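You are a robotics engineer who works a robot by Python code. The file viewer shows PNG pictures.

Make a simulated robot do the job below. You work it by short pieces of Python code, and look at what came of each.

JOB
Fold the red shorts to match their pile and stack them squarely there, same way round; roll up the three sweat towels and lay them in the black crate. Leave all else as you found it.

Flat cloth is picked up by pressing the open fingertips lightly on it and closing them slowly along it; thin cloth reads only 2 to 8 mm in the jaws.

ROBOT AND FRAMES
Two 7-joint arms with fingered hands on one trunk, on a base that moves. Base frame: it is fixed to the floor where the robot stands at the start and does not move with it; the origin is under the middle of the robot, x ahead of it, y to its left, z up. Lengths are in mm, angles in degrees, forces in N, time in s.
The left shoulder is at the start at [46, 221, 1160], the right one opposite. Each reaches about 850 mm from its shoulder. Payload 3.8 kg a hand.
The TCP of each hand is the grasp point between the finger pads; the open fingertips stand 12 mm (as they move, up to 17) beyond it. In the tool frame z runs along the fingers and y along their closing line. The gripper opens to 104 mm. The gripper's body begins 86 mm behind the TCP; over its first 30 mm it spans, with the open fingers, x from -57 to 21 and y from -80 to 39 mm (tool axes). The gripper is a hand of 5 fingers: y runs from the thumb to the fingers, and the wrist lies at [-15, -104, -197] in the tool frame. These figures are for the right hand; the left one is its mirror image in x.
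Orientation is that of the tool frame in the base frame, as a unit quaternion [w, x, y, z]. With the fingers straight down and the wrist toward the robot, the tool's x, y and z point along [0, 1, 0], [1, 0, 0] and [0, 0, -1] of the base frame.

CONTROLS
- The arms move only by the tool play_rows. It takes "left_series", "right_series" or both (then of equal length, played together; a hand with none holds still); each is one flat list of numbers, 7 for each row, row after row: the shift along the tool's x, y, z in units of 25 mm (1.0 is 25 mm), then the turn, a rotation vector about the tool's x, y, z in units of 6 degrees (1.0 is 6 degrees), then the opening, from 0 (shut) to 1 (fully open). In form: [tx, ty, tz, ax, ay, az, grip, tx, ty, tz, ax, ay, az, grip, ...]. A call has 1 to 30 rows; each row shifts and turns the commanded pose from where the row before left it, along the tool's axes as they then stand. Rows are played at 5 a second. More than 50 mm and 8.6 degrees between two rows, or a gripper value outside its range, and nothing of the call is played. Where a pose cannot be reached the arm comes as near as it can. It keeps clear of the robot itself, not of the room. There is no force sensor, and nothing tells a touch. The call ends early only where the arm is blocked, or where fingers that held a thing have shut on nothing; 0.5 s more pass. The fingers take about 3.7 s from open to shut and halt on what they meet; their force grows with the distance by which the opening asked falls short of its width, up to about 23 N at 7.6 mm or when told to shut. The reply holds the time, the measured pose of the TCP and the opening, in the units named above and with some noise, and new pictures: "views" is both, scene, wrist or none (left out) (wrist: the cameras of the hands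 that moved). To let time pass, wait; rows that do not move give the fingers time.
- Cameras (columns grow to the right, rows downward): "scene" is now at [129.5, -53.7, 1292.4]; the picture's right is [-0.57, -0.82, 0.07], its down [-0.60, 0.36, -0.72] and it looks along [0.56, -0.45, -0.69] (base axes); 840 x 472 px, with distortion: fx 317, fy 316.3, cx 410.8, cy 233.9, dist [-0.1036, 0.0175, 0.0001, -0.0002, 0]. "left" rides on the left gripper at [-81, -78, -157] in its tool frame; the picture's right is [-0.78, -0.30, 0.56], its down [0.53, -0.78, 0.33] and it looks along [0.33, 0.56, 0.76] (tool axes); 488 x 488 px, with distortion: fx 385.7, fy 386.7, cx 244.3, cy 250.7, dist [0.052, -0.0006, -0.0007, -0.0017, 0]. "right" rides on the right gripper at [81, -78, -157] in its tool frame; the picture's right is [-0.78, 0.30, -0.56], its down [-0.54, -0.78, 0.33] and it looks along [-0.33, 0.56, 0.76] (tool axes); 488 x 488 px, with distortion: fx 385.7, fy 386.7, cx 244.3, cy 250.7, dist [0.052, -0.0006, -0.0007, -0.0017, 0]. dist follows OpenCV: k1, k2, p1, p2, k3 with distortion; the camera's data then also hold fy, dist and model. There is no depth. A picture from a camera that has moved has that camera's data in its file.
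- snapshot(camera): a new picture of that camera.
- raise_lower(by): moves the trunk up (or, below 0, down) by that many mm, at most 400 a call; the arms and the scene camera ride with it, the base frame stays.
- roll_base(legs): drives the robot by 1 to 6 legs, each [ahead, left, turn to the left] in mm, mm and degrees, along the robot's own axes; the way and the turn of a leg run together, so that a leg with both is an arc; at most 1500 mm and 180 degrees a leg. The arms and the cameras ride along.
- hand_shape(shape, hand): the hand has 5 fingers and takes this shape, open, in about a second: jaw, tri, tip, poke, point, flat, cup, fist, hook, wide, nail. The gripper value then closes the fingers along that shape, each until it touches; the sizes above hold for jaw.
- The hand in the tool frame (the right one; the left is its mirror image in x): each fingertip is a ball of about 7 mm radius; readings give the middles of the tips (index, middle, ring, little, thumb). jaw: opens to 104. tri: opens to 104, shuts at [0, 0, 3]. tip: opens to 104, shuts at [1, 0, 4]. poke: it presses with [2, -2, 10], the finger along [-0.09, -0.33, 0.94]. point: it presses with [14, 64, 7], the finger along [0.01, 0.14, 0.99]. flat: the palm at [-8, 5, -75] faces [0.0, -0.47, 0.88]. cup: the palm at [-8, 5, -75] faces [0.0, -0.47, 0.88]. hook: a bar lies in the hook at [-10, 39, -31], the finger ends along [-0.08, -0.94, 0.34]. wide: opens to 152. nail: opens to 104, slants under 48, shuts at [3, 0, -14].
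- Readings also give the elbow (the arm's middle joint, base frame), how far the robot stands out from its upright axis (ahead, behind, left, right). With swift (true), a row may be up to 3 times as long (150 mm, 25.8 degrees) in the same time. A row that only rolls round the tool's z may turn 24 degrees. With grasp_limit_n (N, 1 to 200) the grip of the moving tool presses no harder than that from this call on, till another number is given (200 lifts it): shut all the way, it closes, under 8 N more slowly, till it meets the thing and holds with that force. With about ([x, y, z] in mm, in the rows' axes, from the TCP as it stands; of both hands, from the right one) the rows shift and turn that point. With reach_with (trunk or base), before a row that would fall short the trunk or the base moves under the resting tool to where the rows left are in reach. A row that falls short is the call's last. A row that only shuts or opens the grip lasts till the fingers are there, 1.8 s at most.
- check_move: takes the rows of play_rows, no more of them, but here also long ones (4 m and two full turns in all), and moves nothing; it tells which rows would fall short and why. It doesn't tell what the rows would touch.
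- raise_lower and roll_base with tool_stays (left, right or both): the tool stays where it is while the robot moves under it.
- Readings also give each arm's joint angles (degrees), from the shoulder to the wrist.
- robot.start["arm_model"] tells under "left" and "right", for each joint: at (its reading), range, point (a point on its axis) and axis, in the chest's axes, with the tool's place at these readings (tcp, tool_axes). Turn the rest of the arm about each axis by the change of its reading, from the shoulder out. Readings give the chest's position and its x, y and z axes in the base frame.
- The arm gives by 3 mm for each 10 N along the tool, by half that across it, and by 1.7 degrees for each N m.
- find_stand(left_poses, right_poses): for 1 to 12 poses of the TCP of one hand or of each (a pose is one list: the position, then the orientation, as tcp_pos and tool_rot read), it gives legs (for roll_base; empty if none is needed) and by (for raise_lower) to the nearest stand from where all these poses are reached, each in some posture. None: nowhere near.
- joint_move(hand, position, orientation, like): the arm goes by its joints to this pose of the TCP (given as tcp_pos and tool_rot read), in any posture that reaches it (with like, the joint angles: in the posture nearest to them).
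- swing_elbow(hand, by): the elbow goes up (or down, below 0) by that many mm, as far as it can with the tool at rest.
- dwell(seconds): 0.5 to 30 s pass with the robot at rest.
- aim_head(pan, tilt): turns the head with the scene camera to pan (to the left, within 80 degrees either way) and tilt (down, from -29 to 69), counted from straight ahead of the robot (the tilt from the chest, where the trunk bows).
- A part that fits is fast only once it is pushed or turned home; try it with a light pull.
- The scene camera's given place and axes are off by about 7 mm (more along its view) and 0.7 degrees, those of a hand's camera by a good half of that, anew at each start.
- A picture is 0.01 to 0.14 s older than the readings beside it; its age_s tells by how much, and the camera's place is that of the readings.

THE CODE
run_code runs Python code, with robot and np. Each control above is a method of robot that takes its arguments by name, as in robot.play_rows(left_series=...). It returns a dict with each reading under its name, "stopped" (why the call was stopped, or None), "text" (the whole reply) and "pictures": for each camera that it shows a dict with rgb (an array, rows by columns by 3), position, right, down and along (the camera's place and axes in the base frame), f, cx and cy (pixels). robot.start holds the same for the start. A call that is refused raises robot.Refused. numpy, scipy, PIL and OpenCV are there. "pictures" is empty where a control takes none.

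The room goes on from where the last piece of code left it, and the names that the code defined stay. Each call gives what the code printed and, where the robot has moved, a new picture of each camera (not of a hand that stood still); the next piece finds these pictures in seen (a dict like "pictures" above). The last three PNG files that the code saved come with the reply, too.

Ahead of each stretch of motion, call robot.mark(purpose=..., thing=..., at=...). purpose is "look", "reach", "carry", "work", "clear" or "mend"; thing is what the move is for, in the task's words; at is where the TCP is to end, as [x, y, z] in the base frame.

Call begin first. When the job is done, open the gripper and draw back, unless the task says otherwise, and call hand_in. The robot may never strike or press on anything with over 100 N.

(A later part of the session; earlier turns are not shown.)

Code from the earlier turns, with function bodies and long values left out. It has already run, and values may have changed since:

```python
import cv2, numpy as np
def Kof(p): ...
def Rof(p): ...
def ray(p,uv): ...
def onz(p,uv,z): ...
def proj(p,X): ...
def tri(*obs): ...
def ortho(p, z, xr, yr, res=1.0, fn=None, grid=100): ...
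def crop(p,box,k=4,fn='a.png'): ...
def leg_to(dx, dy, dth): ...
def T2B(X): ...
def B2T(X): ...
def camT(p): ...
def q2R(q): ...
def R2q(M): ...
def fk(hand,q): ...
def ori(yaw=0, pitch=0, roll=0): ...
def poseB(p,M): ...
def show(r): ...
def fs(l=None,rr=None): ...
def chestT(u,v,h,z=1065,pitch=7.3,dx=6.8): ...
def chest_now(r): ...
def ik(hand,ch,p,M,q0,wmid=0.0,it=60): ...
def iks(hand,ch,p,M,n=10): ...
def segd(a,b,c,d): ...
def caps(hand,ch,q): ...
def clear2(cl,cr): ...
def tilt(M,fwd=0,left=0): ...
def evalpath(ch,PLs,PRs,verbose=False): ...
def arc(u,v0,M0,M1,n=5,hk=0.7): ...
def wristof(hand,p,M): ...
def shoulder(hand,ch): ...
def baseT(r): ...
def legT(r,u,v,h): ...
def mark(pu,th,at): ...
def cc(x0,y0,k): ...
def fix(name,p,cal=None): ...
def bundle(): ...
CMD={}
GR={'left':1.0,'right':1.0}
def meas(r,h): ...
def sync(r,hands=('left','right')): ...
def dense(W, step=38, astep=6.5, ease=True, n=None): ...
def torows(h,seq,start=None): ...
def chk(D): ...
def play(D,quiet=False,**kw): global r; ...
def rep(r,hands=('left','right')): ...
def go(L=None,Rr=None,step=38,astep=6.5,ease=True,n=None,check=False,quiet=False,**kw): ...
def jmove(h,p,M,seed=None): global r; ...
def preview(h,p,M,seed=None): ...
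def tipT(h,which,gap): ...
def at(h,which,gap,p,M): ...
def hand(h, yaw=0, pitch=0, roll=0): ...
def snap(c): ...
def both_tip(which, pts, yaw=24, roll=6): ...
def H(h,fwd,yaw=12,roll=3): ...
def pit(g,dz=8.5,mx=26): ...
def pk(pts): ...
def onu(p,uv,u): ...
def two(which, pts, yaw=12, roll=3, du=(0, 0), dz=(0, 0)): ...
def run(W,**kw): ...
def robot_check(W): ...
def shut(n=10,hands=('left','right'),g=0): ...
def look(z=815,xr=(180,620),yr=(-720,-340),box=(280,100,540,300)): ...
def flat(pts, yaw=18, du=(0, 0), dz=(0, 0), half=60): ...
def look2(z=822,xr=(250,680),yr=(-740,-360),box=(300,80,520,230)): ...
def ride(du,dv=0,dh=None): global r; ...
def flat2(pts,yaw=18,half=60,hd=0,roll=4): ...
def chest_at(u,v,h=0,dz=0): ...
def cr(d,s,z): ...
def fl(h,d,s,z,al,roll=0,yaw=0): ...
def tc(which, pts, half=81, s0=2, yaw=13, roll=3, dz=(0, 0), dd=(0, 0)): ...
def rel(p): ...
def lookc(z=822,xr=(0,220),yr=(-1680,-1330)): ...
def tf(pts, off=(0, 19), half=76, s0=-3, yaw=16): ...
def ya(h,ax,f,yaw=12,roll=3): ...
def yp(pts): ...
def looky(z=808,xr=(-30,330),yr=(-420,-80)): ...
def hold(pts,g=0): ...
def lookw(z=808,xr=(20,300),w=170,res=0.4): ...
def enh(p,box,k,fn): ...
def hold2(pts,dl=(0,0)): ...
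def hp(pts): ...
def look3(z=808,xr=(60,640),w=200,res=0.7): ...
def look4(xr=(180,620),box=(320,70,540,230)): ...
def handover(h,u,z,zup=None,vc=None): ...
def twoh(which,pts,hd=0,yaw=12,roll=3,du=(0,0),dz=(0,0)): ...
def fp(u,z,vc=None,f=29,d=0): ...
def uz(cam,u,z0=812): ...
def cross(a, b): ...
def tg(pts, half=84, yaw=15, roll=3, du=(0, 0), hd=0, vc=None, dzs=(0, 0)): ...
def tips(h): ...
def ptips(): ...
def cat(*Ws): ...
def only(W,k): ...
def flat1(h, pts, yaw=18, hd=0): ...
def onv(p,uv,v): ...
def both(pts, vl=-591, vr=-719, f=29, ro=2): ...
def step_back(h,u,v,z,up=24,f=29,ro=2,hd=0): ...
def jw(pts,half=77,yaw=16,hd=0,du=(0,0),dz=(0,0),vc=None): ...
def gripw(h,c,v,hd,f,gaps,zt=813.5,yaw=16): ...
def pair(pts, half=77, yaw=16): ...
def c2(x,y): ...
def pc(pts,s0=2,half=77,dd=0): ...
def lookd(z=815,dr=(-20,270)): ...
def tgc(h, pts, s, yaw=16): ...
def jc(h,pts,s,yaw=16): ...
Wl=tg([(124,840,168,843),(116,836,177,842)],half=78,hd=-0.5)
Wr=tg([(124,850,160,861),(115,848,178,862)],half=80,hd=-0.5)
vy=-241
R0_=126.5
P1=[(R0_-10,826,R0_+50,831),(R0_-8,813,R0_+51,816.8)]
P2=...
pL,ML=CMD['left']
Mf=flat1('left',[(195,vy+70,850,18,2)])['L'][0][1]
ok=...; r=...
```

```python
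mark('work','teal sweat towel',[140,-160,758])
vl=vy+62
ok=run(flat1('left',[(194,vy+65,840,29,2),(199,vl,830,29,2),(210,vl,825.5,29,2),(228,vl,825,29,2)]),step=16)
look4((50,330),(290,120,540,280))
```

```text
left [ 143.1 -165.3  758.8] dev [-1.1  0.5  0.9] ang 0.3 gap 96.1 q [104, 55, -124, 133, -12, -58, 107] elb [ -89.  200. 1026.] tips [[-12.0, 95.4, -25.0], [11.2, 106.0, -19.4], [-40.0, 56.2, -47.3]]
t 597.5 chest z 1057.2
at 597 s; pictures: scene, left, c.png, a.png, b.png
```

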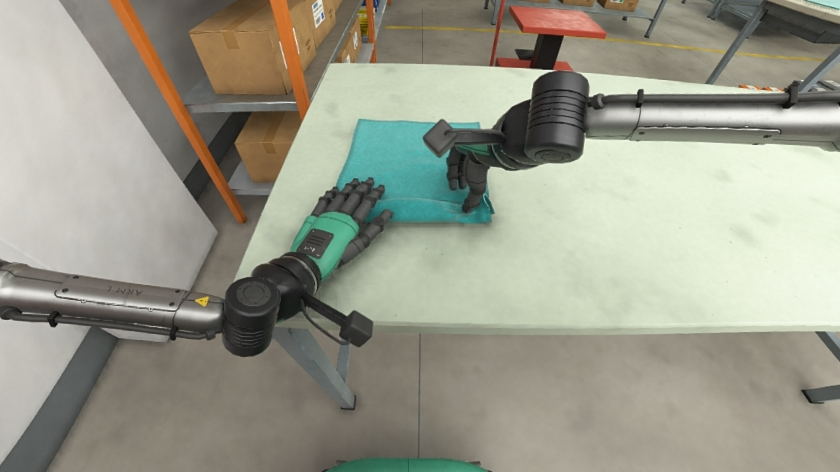

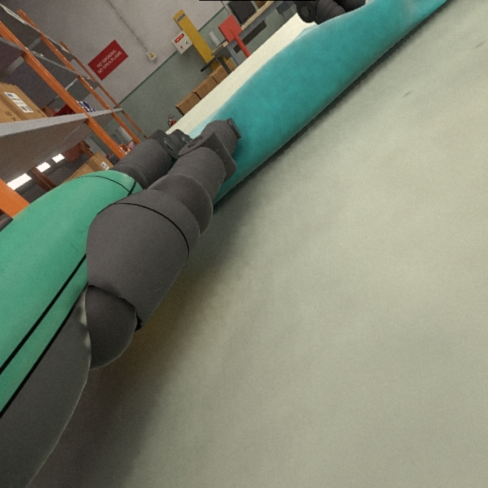

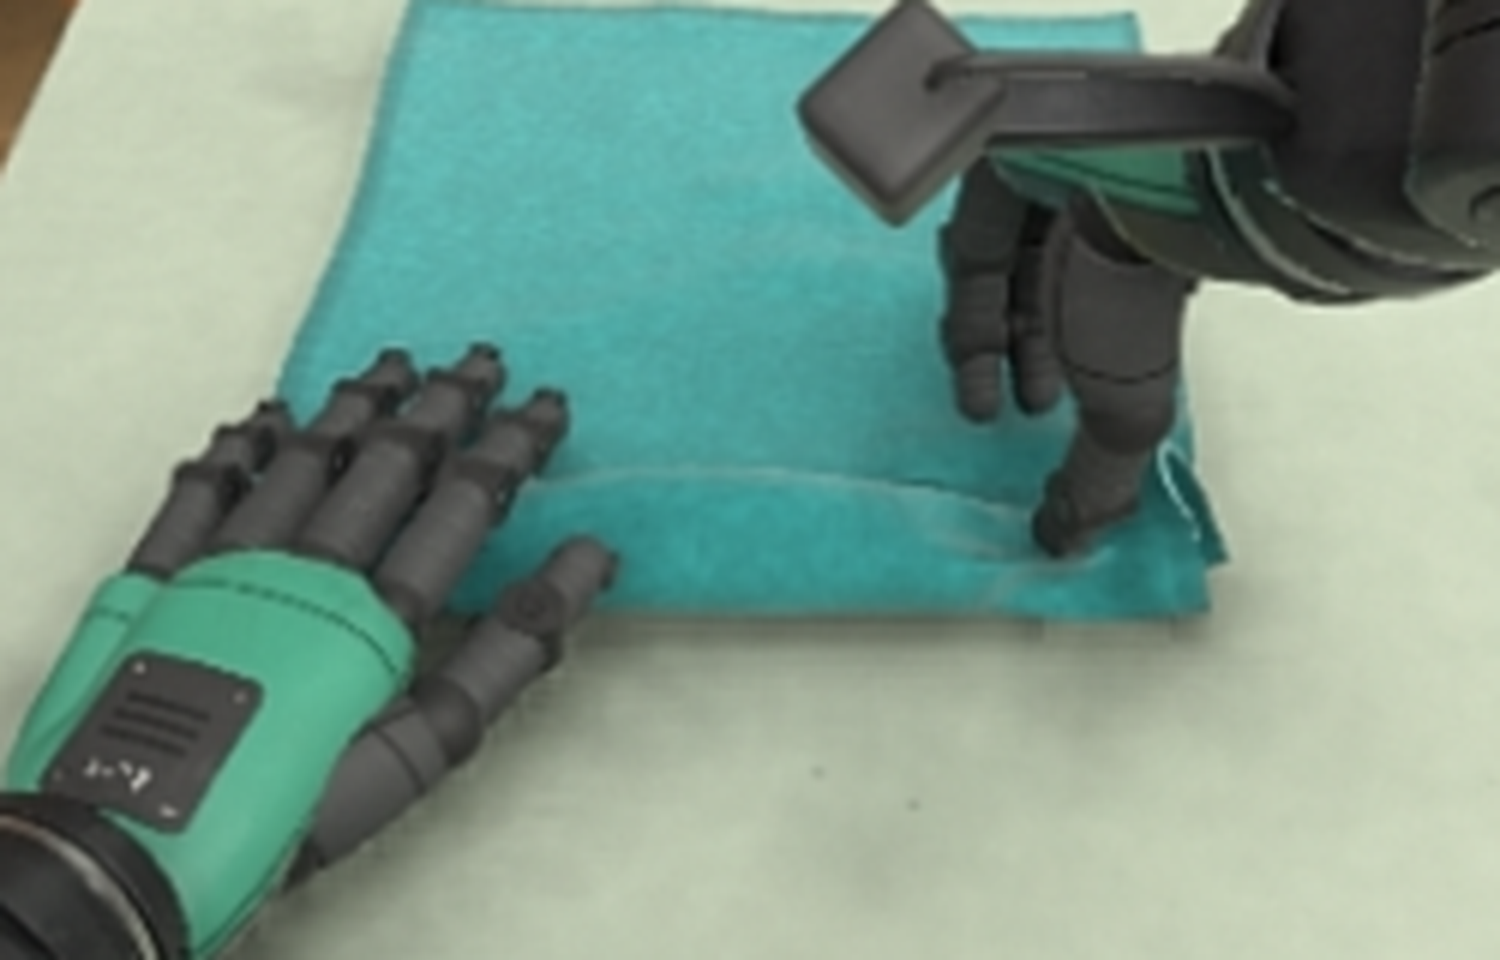

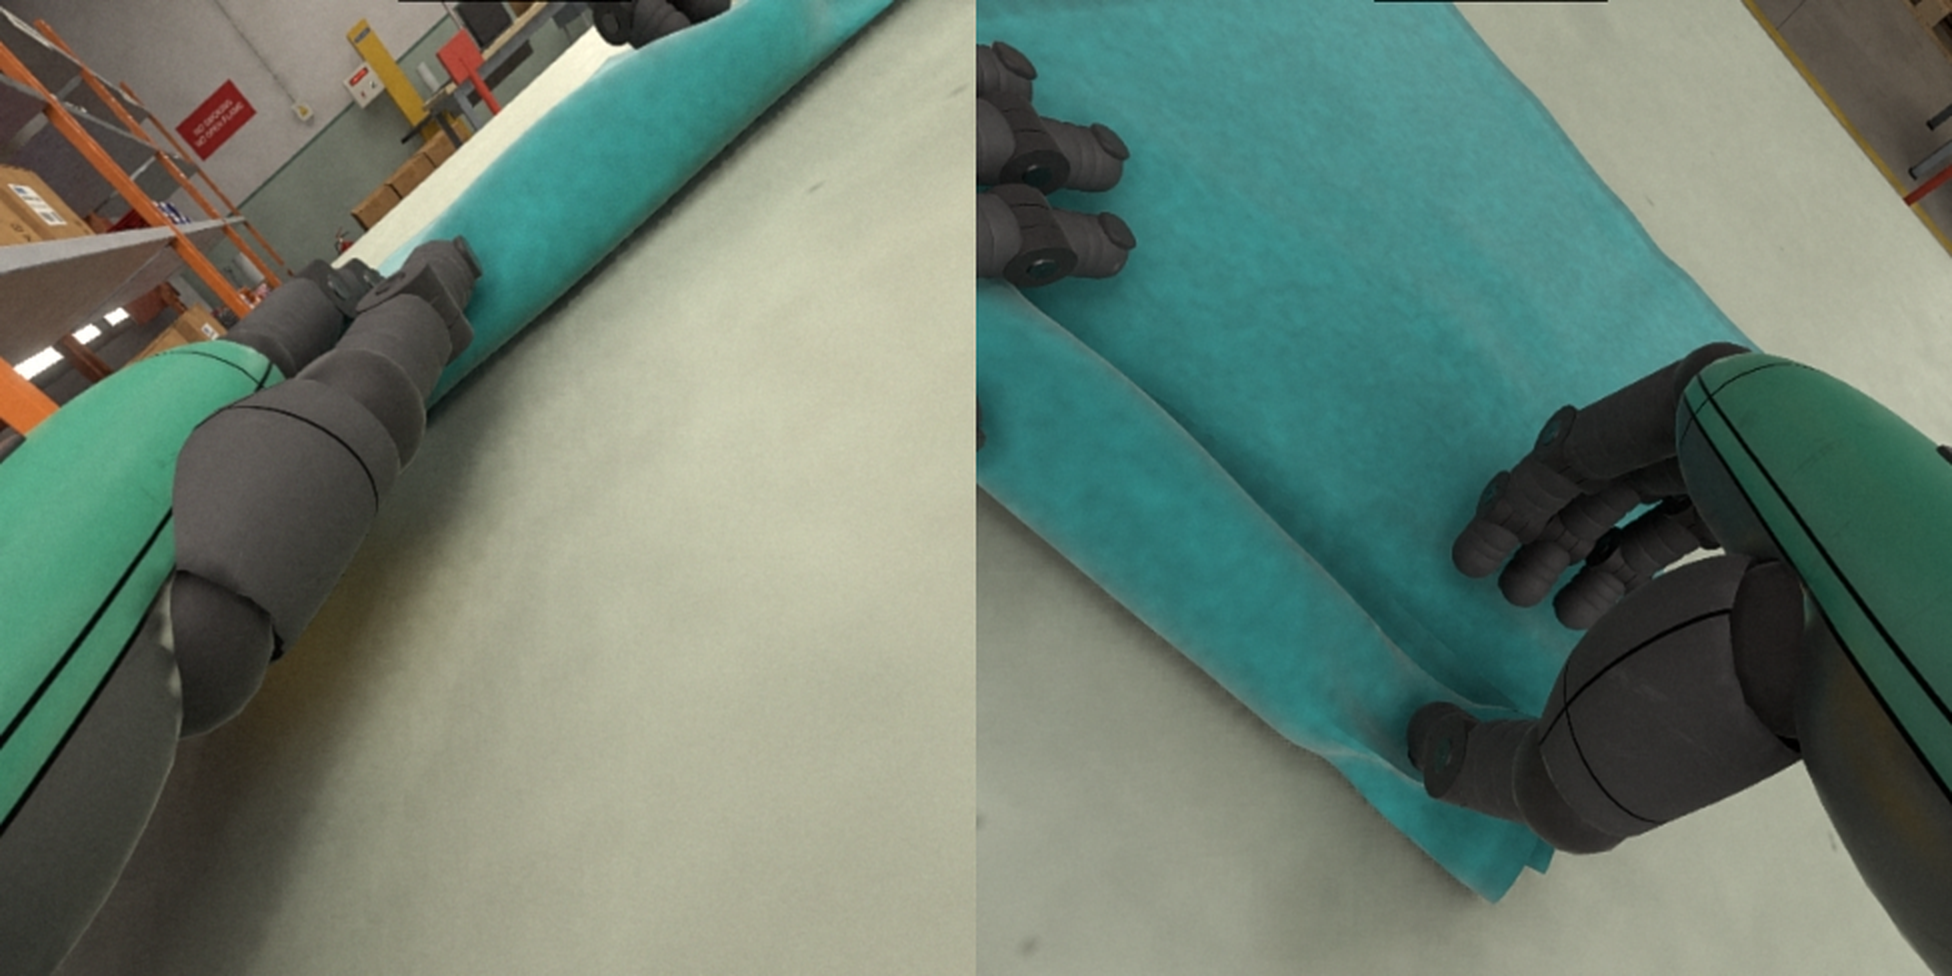

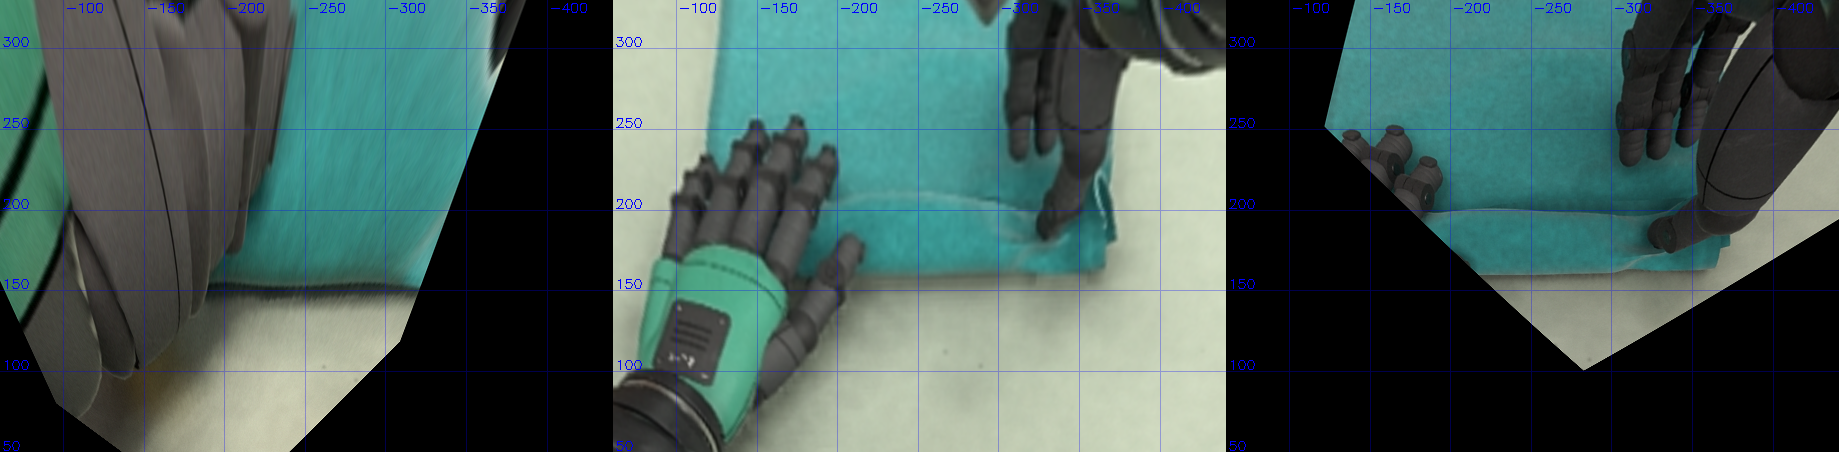

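```python
mark('work','teal sweat towel',[110,-320,785])
pR,MR=CMD['right']; vr=vy-62
Mf=flat1('right',[(195,vy-70,850,18,2)])['Rr'][0][1]
ok=run(dict(Rr=[(pR+[2,0,20],MR,40),(np.array([175,vy-86,865.]),Mf,50)]),quiet=True)
if ok:
    r=robot.hand_shape(shape='flat',hand='right'); GR['right']=1.0
    ok=run(flat1('right',[(210,vy-68,880,26,2),(194,vy-66,850,29,2)]))
look4((50,330),(290,120,540,280))
```

```text
right [ 109.6 -319.6  783. ] dev [-0.6  0.6  0.1] ang 0.2 gap 96.1 q [105, 57, -124, 142, -10, -66, 104] elb [ -86. -700. 1029.] tips [[11.9, 95.7, -25.4], [-10.6, 105.7, -19.7], [41.9, 55.5, -47.2]]
t 601.2 chest z 1056.9
at 601 s; pictures: scene, right, c.png, a.png, b.png
```

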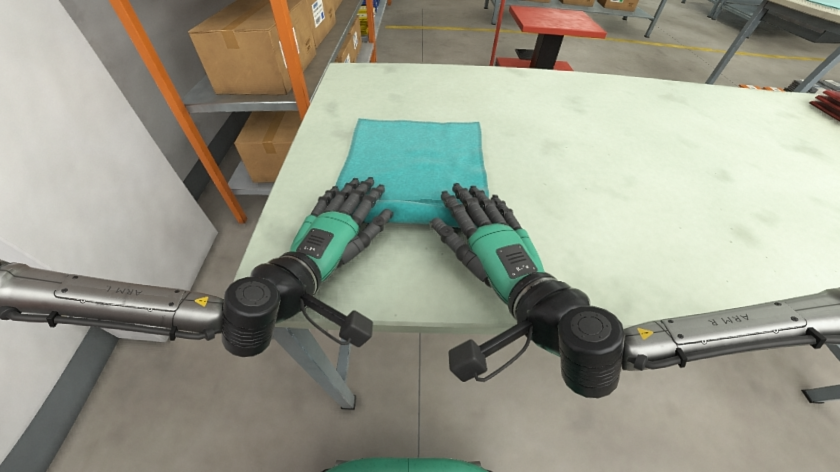

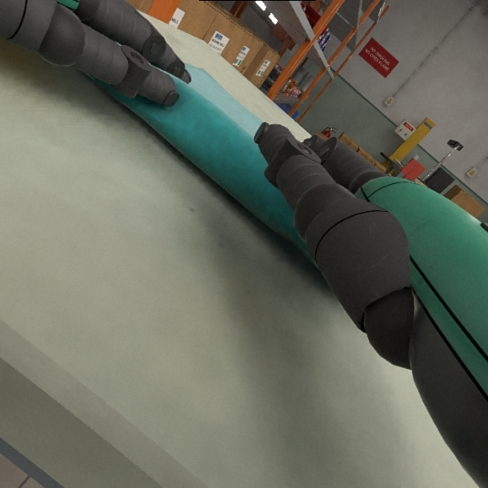

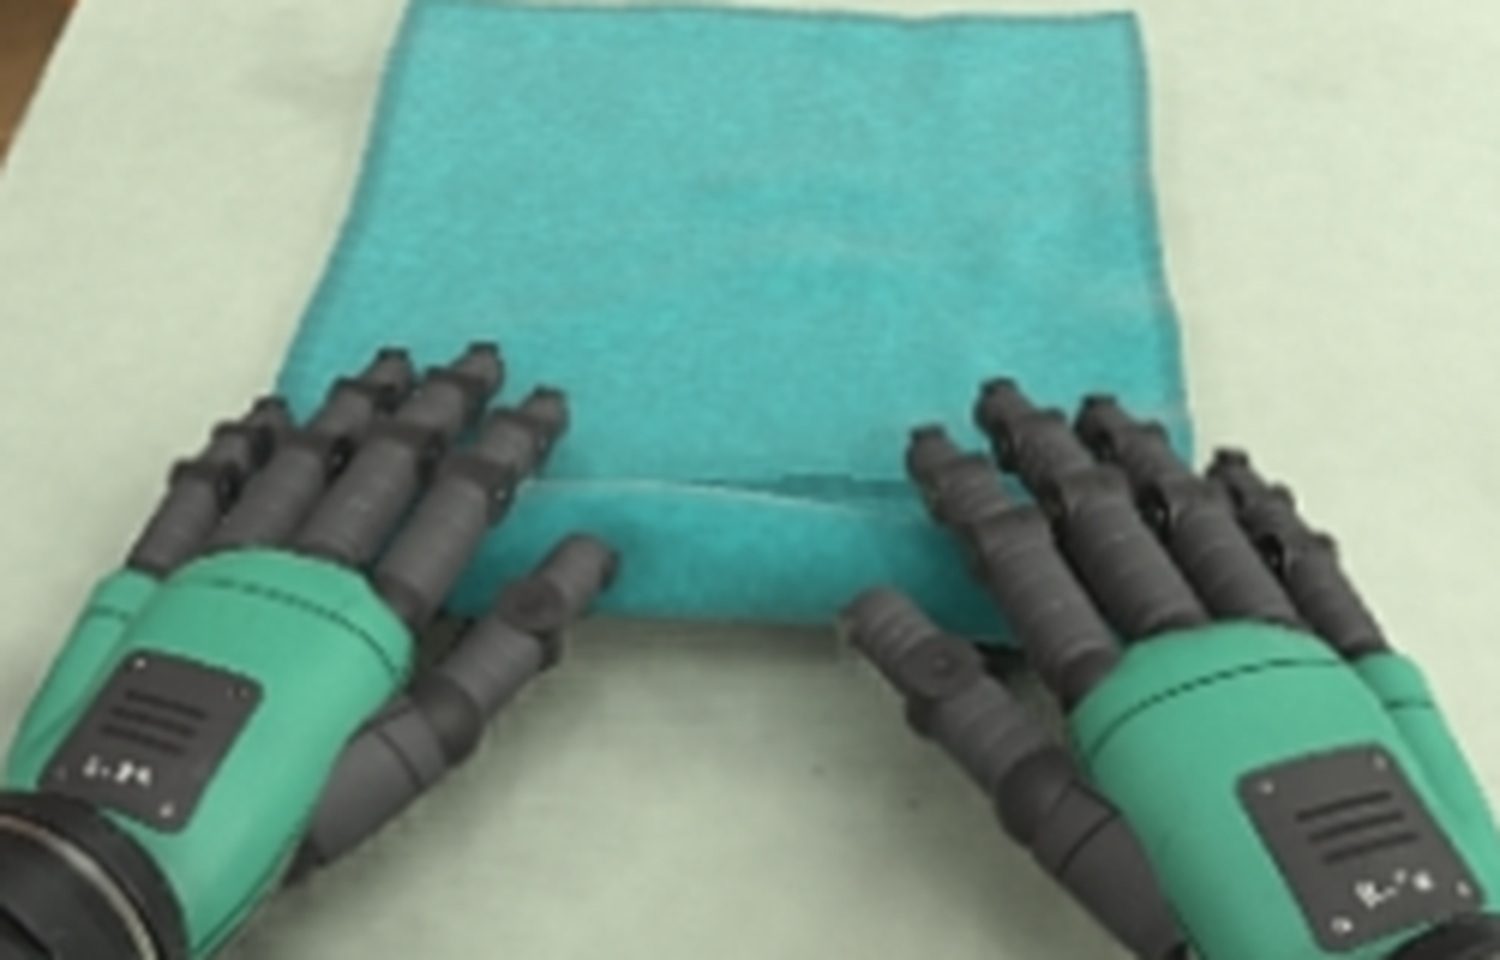

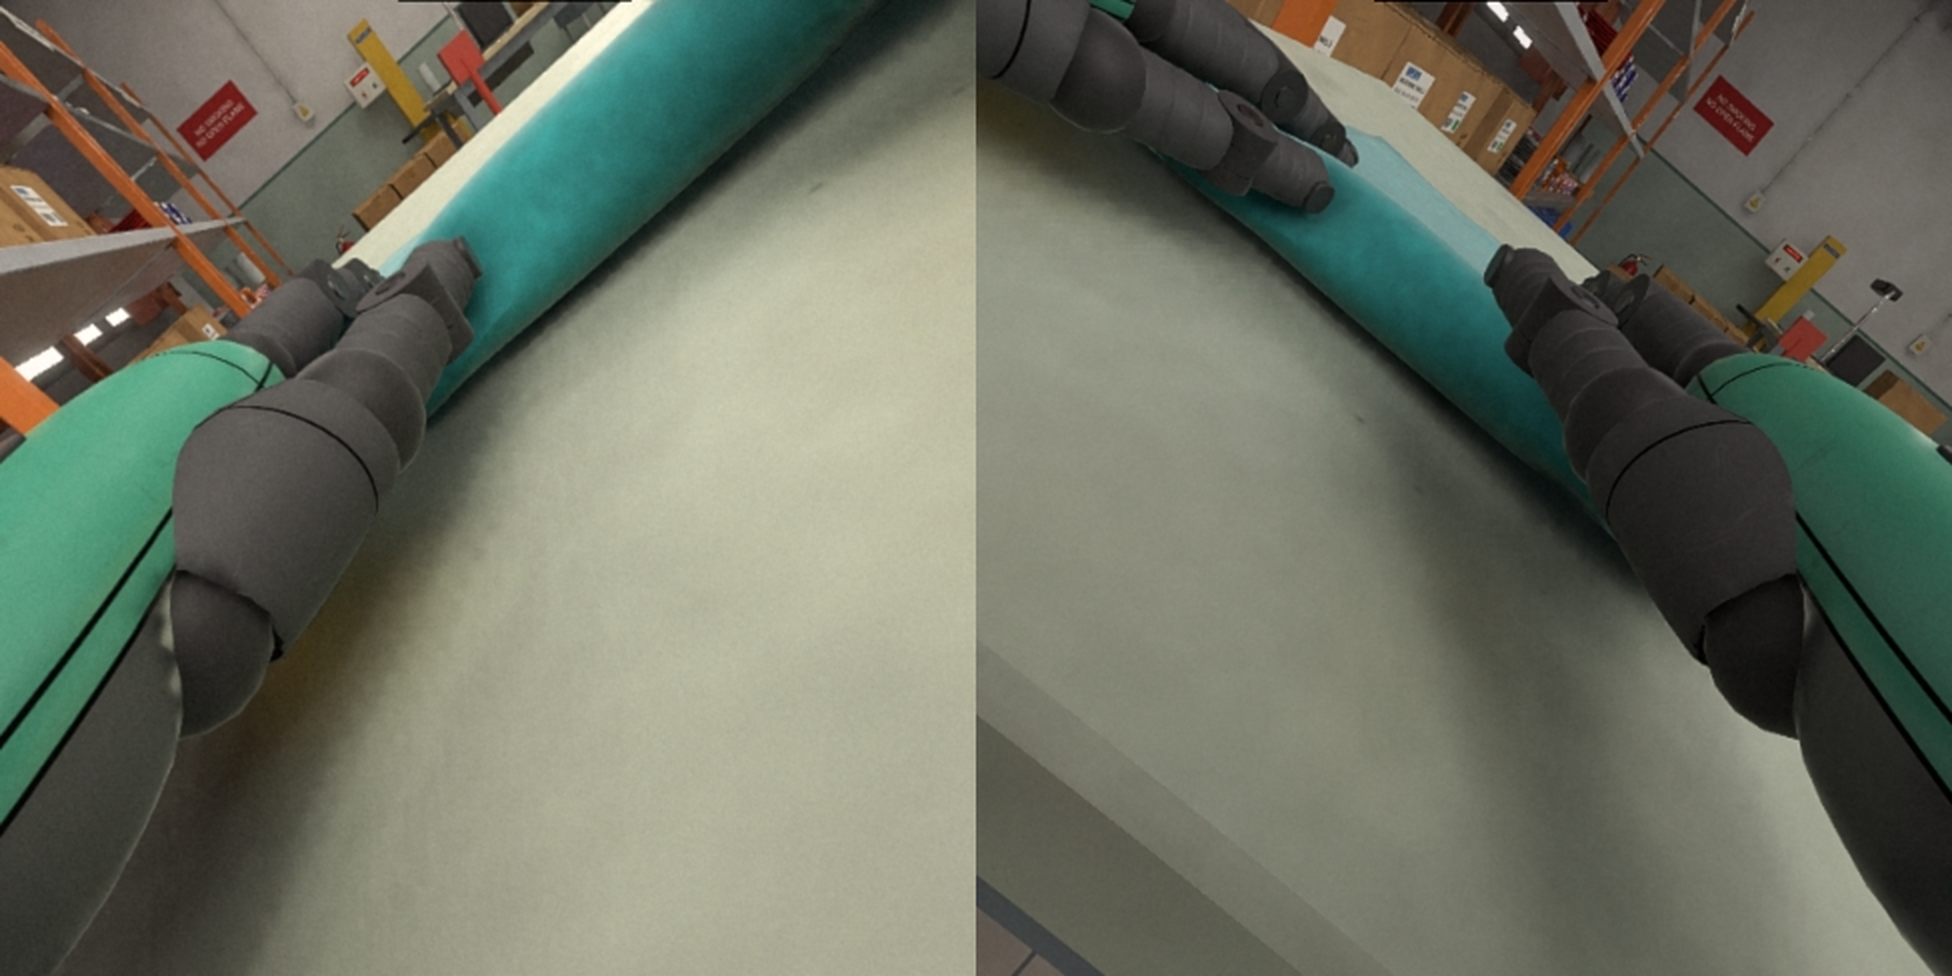

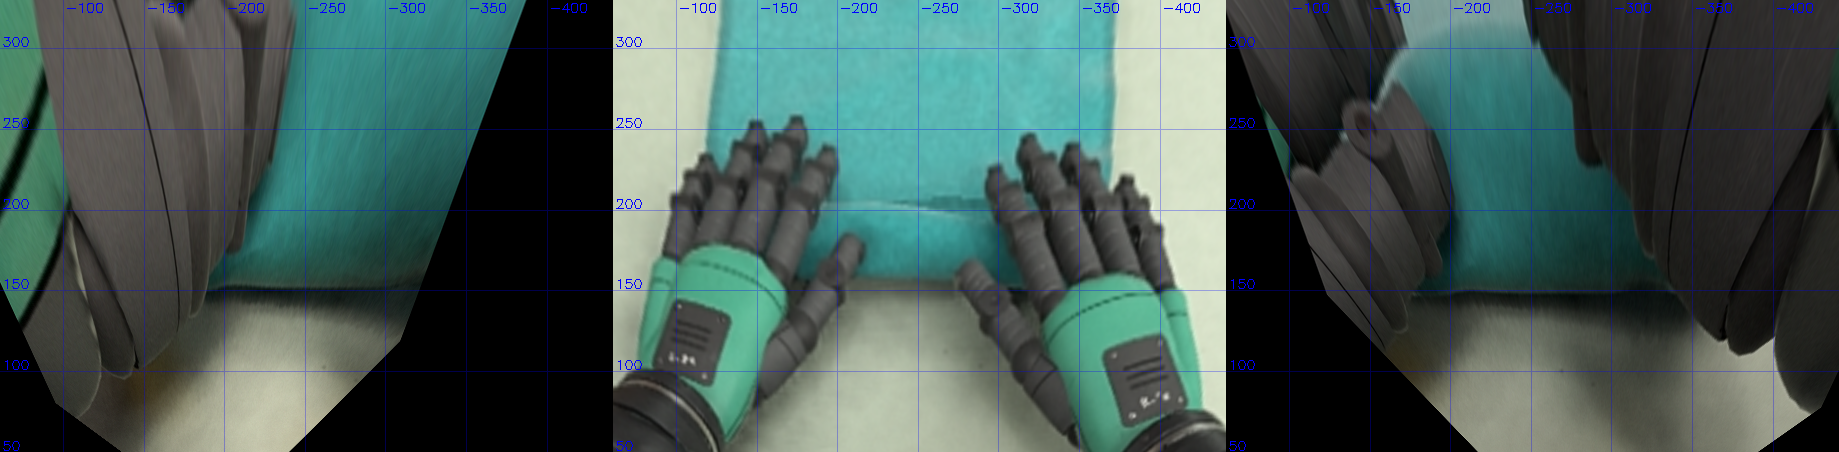

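```python
vr=vy-58
mark('work','teal sweat towel',[215,vy,760])
ok=run(flat1('right',[(193,vy-62,840,29,2),(199,vr,830,29,2),(212,vr,825.5,29,2),(234,vr,825,29,2)]),step=16,quiet=True)
S0=snap('scene')
if ok: ok=run(both([(255,260,825,825),(290,294,826,826)],vl,vr),step=16)
look4((100,460),(290,100,540,280)); crop(S0,(290,100,540,280),5,'a.png')
```

```text
left [ 205.2 -165.2  758.9] dev [-1.1  0.6  0. ] ang 0.2 gap 96.1 q [106, 51, -122, 122, -7, -50, 107] elb [ -70.  185. 1033.] tips [[-12.0, 95.4, -25.0], [11.2, 106.0, -19.4], [-41.1, 55.8, -47.1]]
right [ 210.2 -312.3  759.2] dev [-0.  -0.1  0.3] ang 0.2 gap 96.1 q [104, 49, -120, 121, -6, -53, 107] elb [ -53. -669. 1028.] tips [[11.9, 95.7, -25.4], [-10.6, 105.7, -19.7], [41.7, 57.0, -46.9]]
t 604.3 chest z 1056.7
at 604 s; pictures: scene, right, left, c.png, b.png, a.png
```

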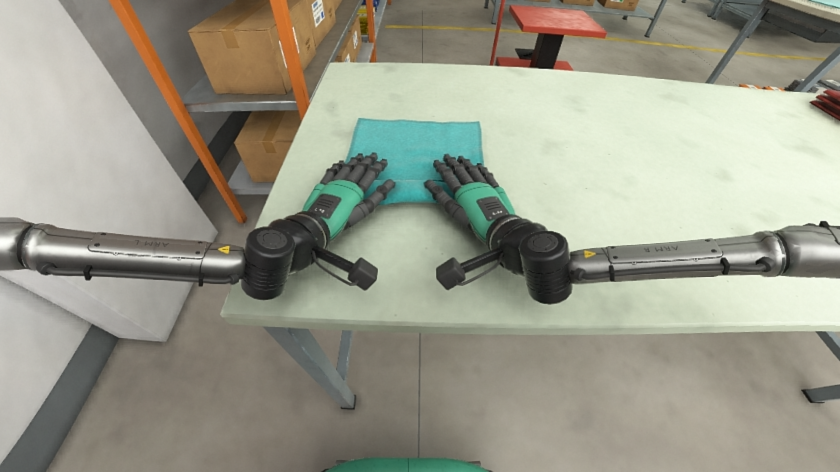

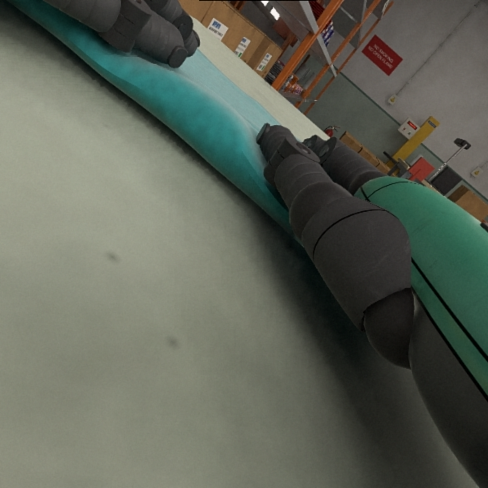

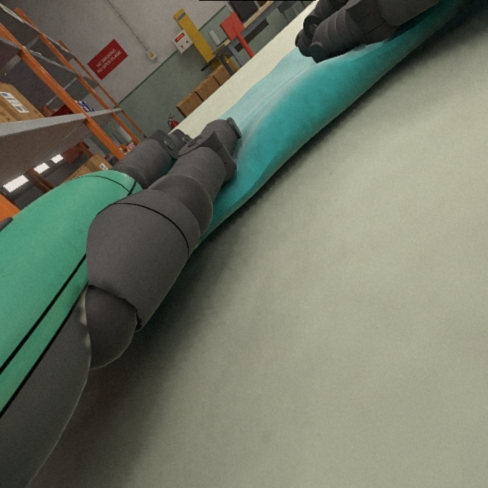

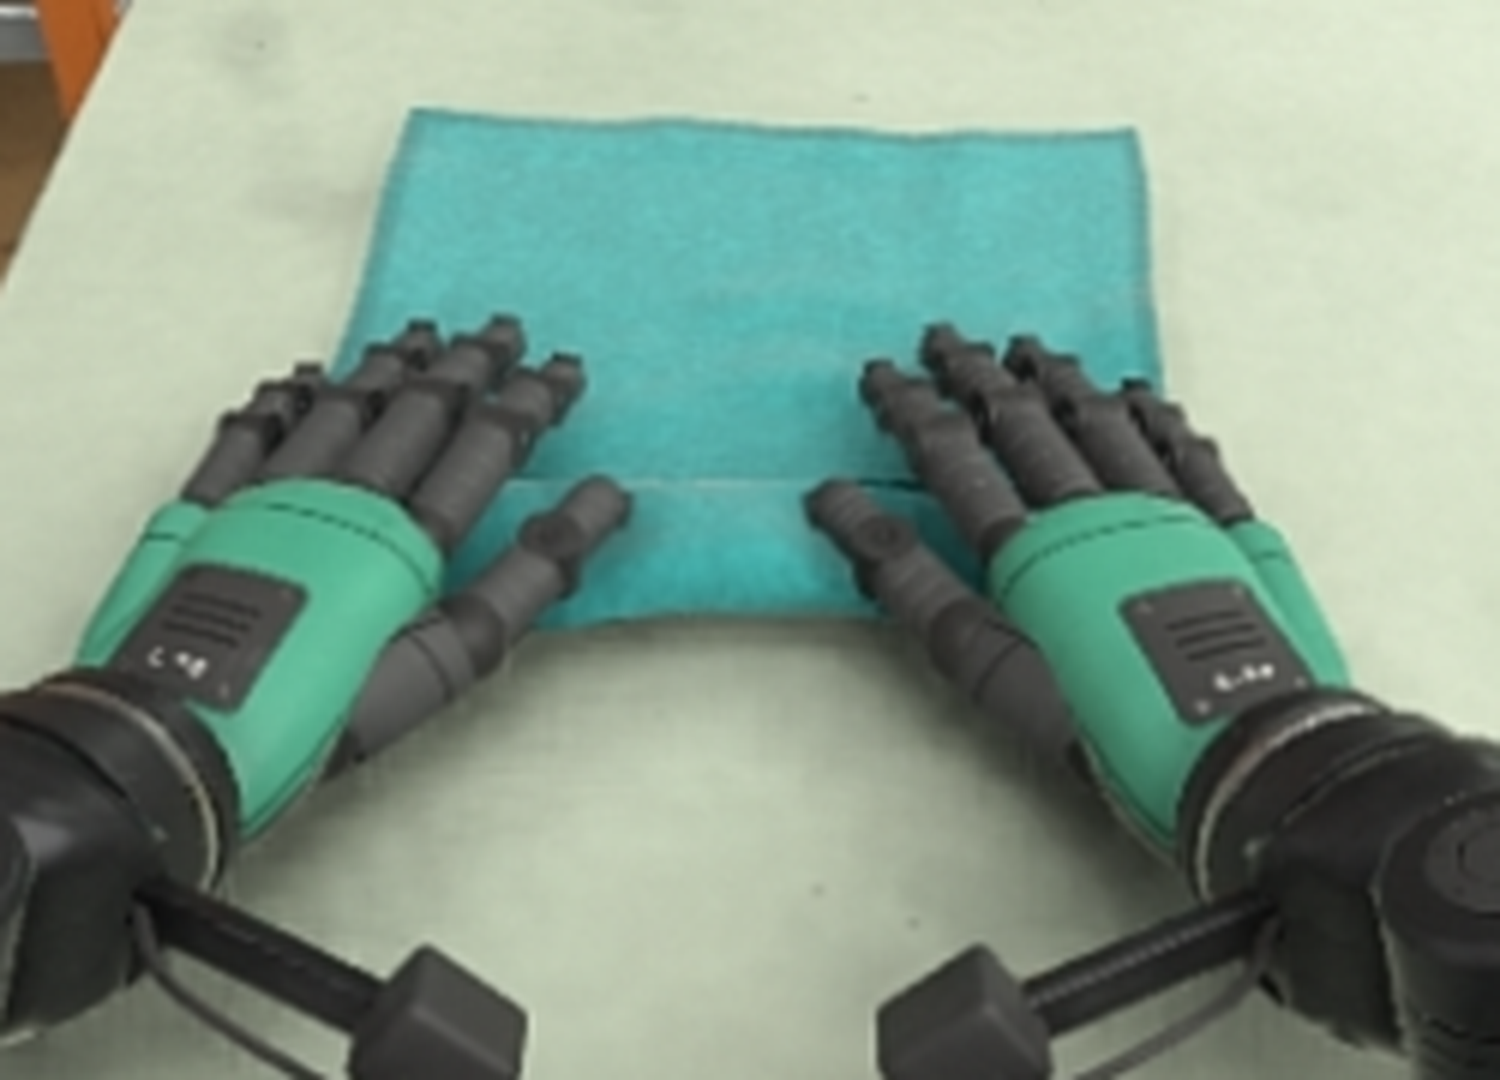

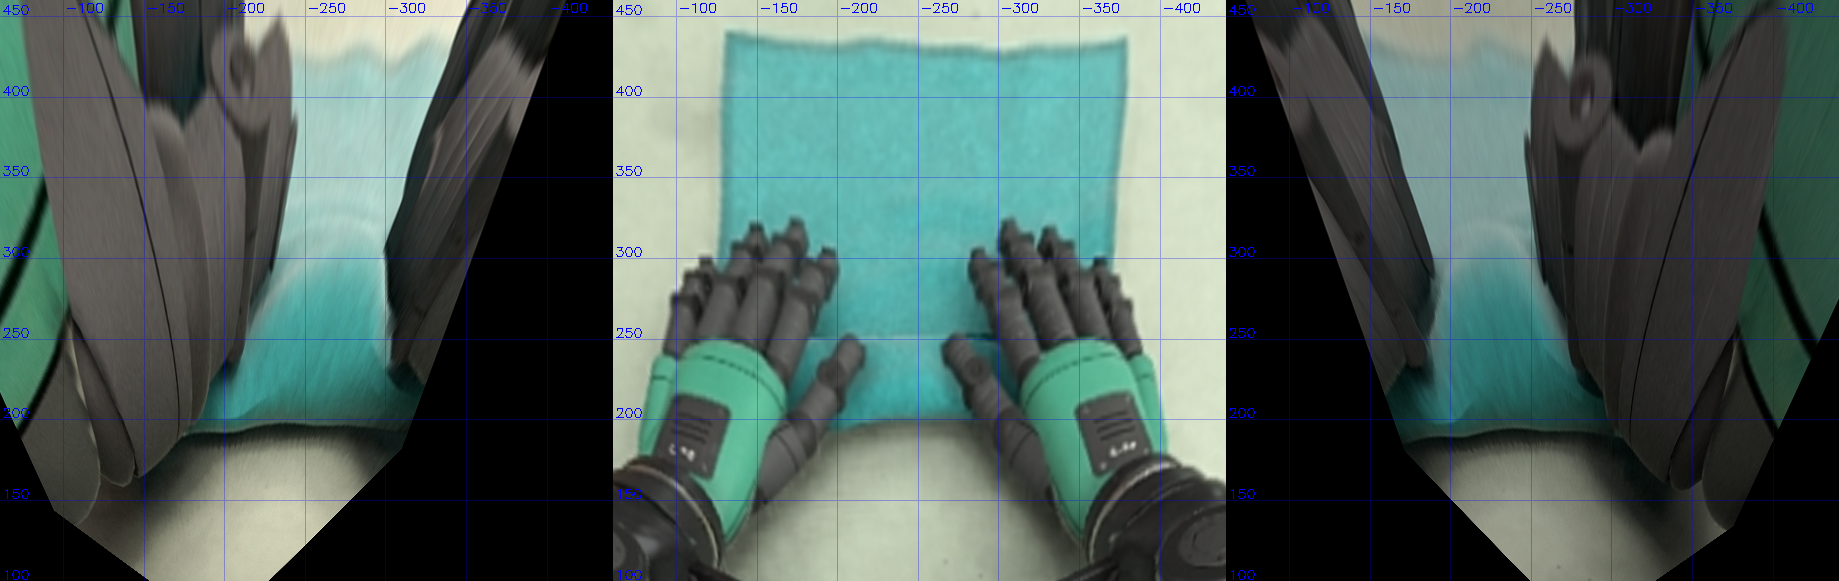

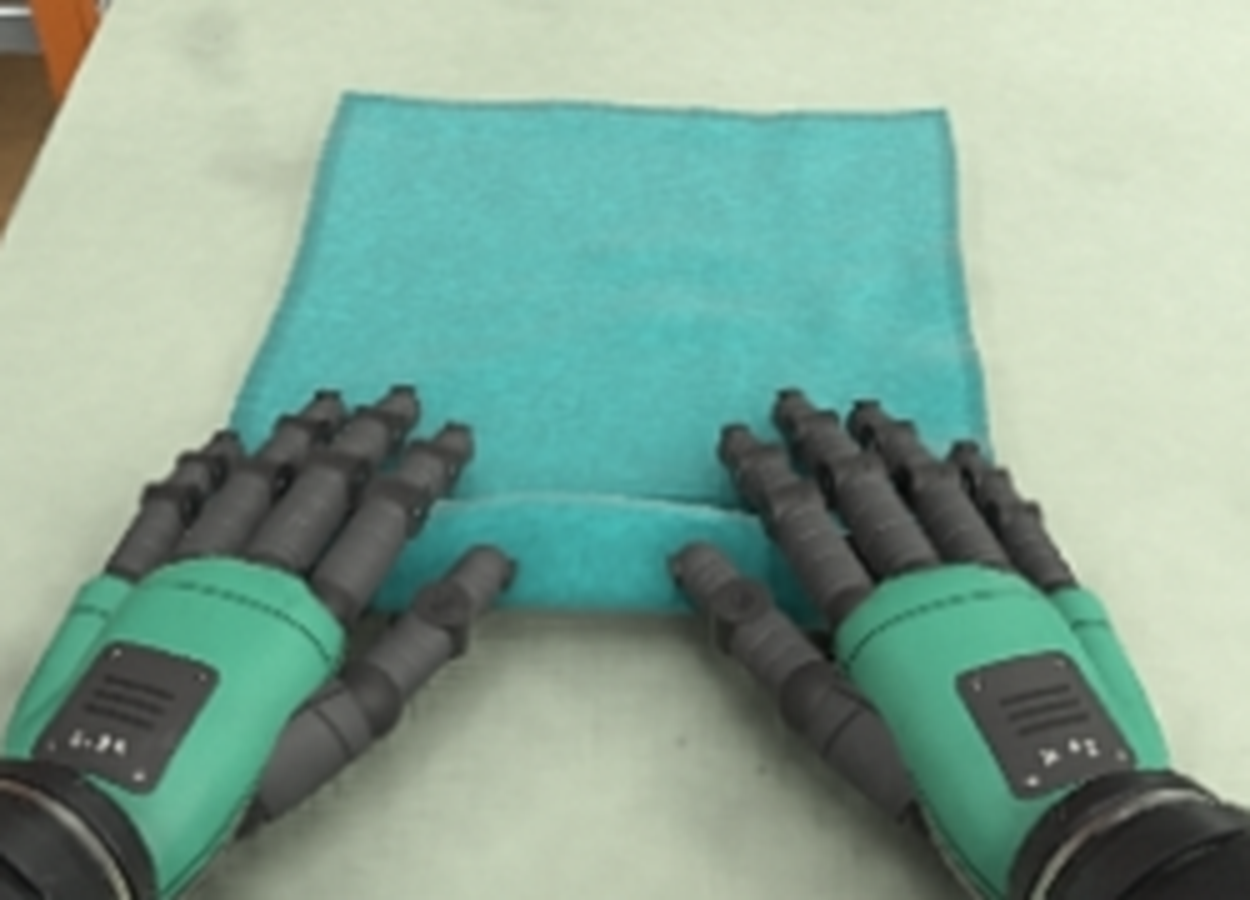

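```python
mark('work','teal sweat towel',[265,vy,765])
vl-=1; vr-=1
ok=run(both([(310,314,828,828),(330,334,830.5,830.5),(352,356,832.5,832.5)],vl,vr),step=16)
look4((150,510),(290,90,540,260))
```

```text
left [ 267.2 -165.9  766.4] dev [-1.1  0.9  1. ] ang 0.2 gap 96.1 q [107, 45, -119, 110, -2, -42, 106] elb [ -51.  163. 1040.] tips [[-12.0, 95.4, -25.0], [11.2, 106.0, -19.4], [-39.8, 56.4, -47.2]]
right [ 272.4 -312.4  765.8] dev [0.2 0.7 0.4] ang 0.2 gap 96.1 q [106, 44, -118, 109, -1, -44, 106] elb [ -36. -650. 1036.] tips [[11.9, 95.7, -25.4], [-10.6, 105.7, -19.7], [41.7, 57.0, -46.9]]
t 606.0 chest z 1057.9
at 606 s; pictures: scene, right, left, c.png, a.png, b.png
```

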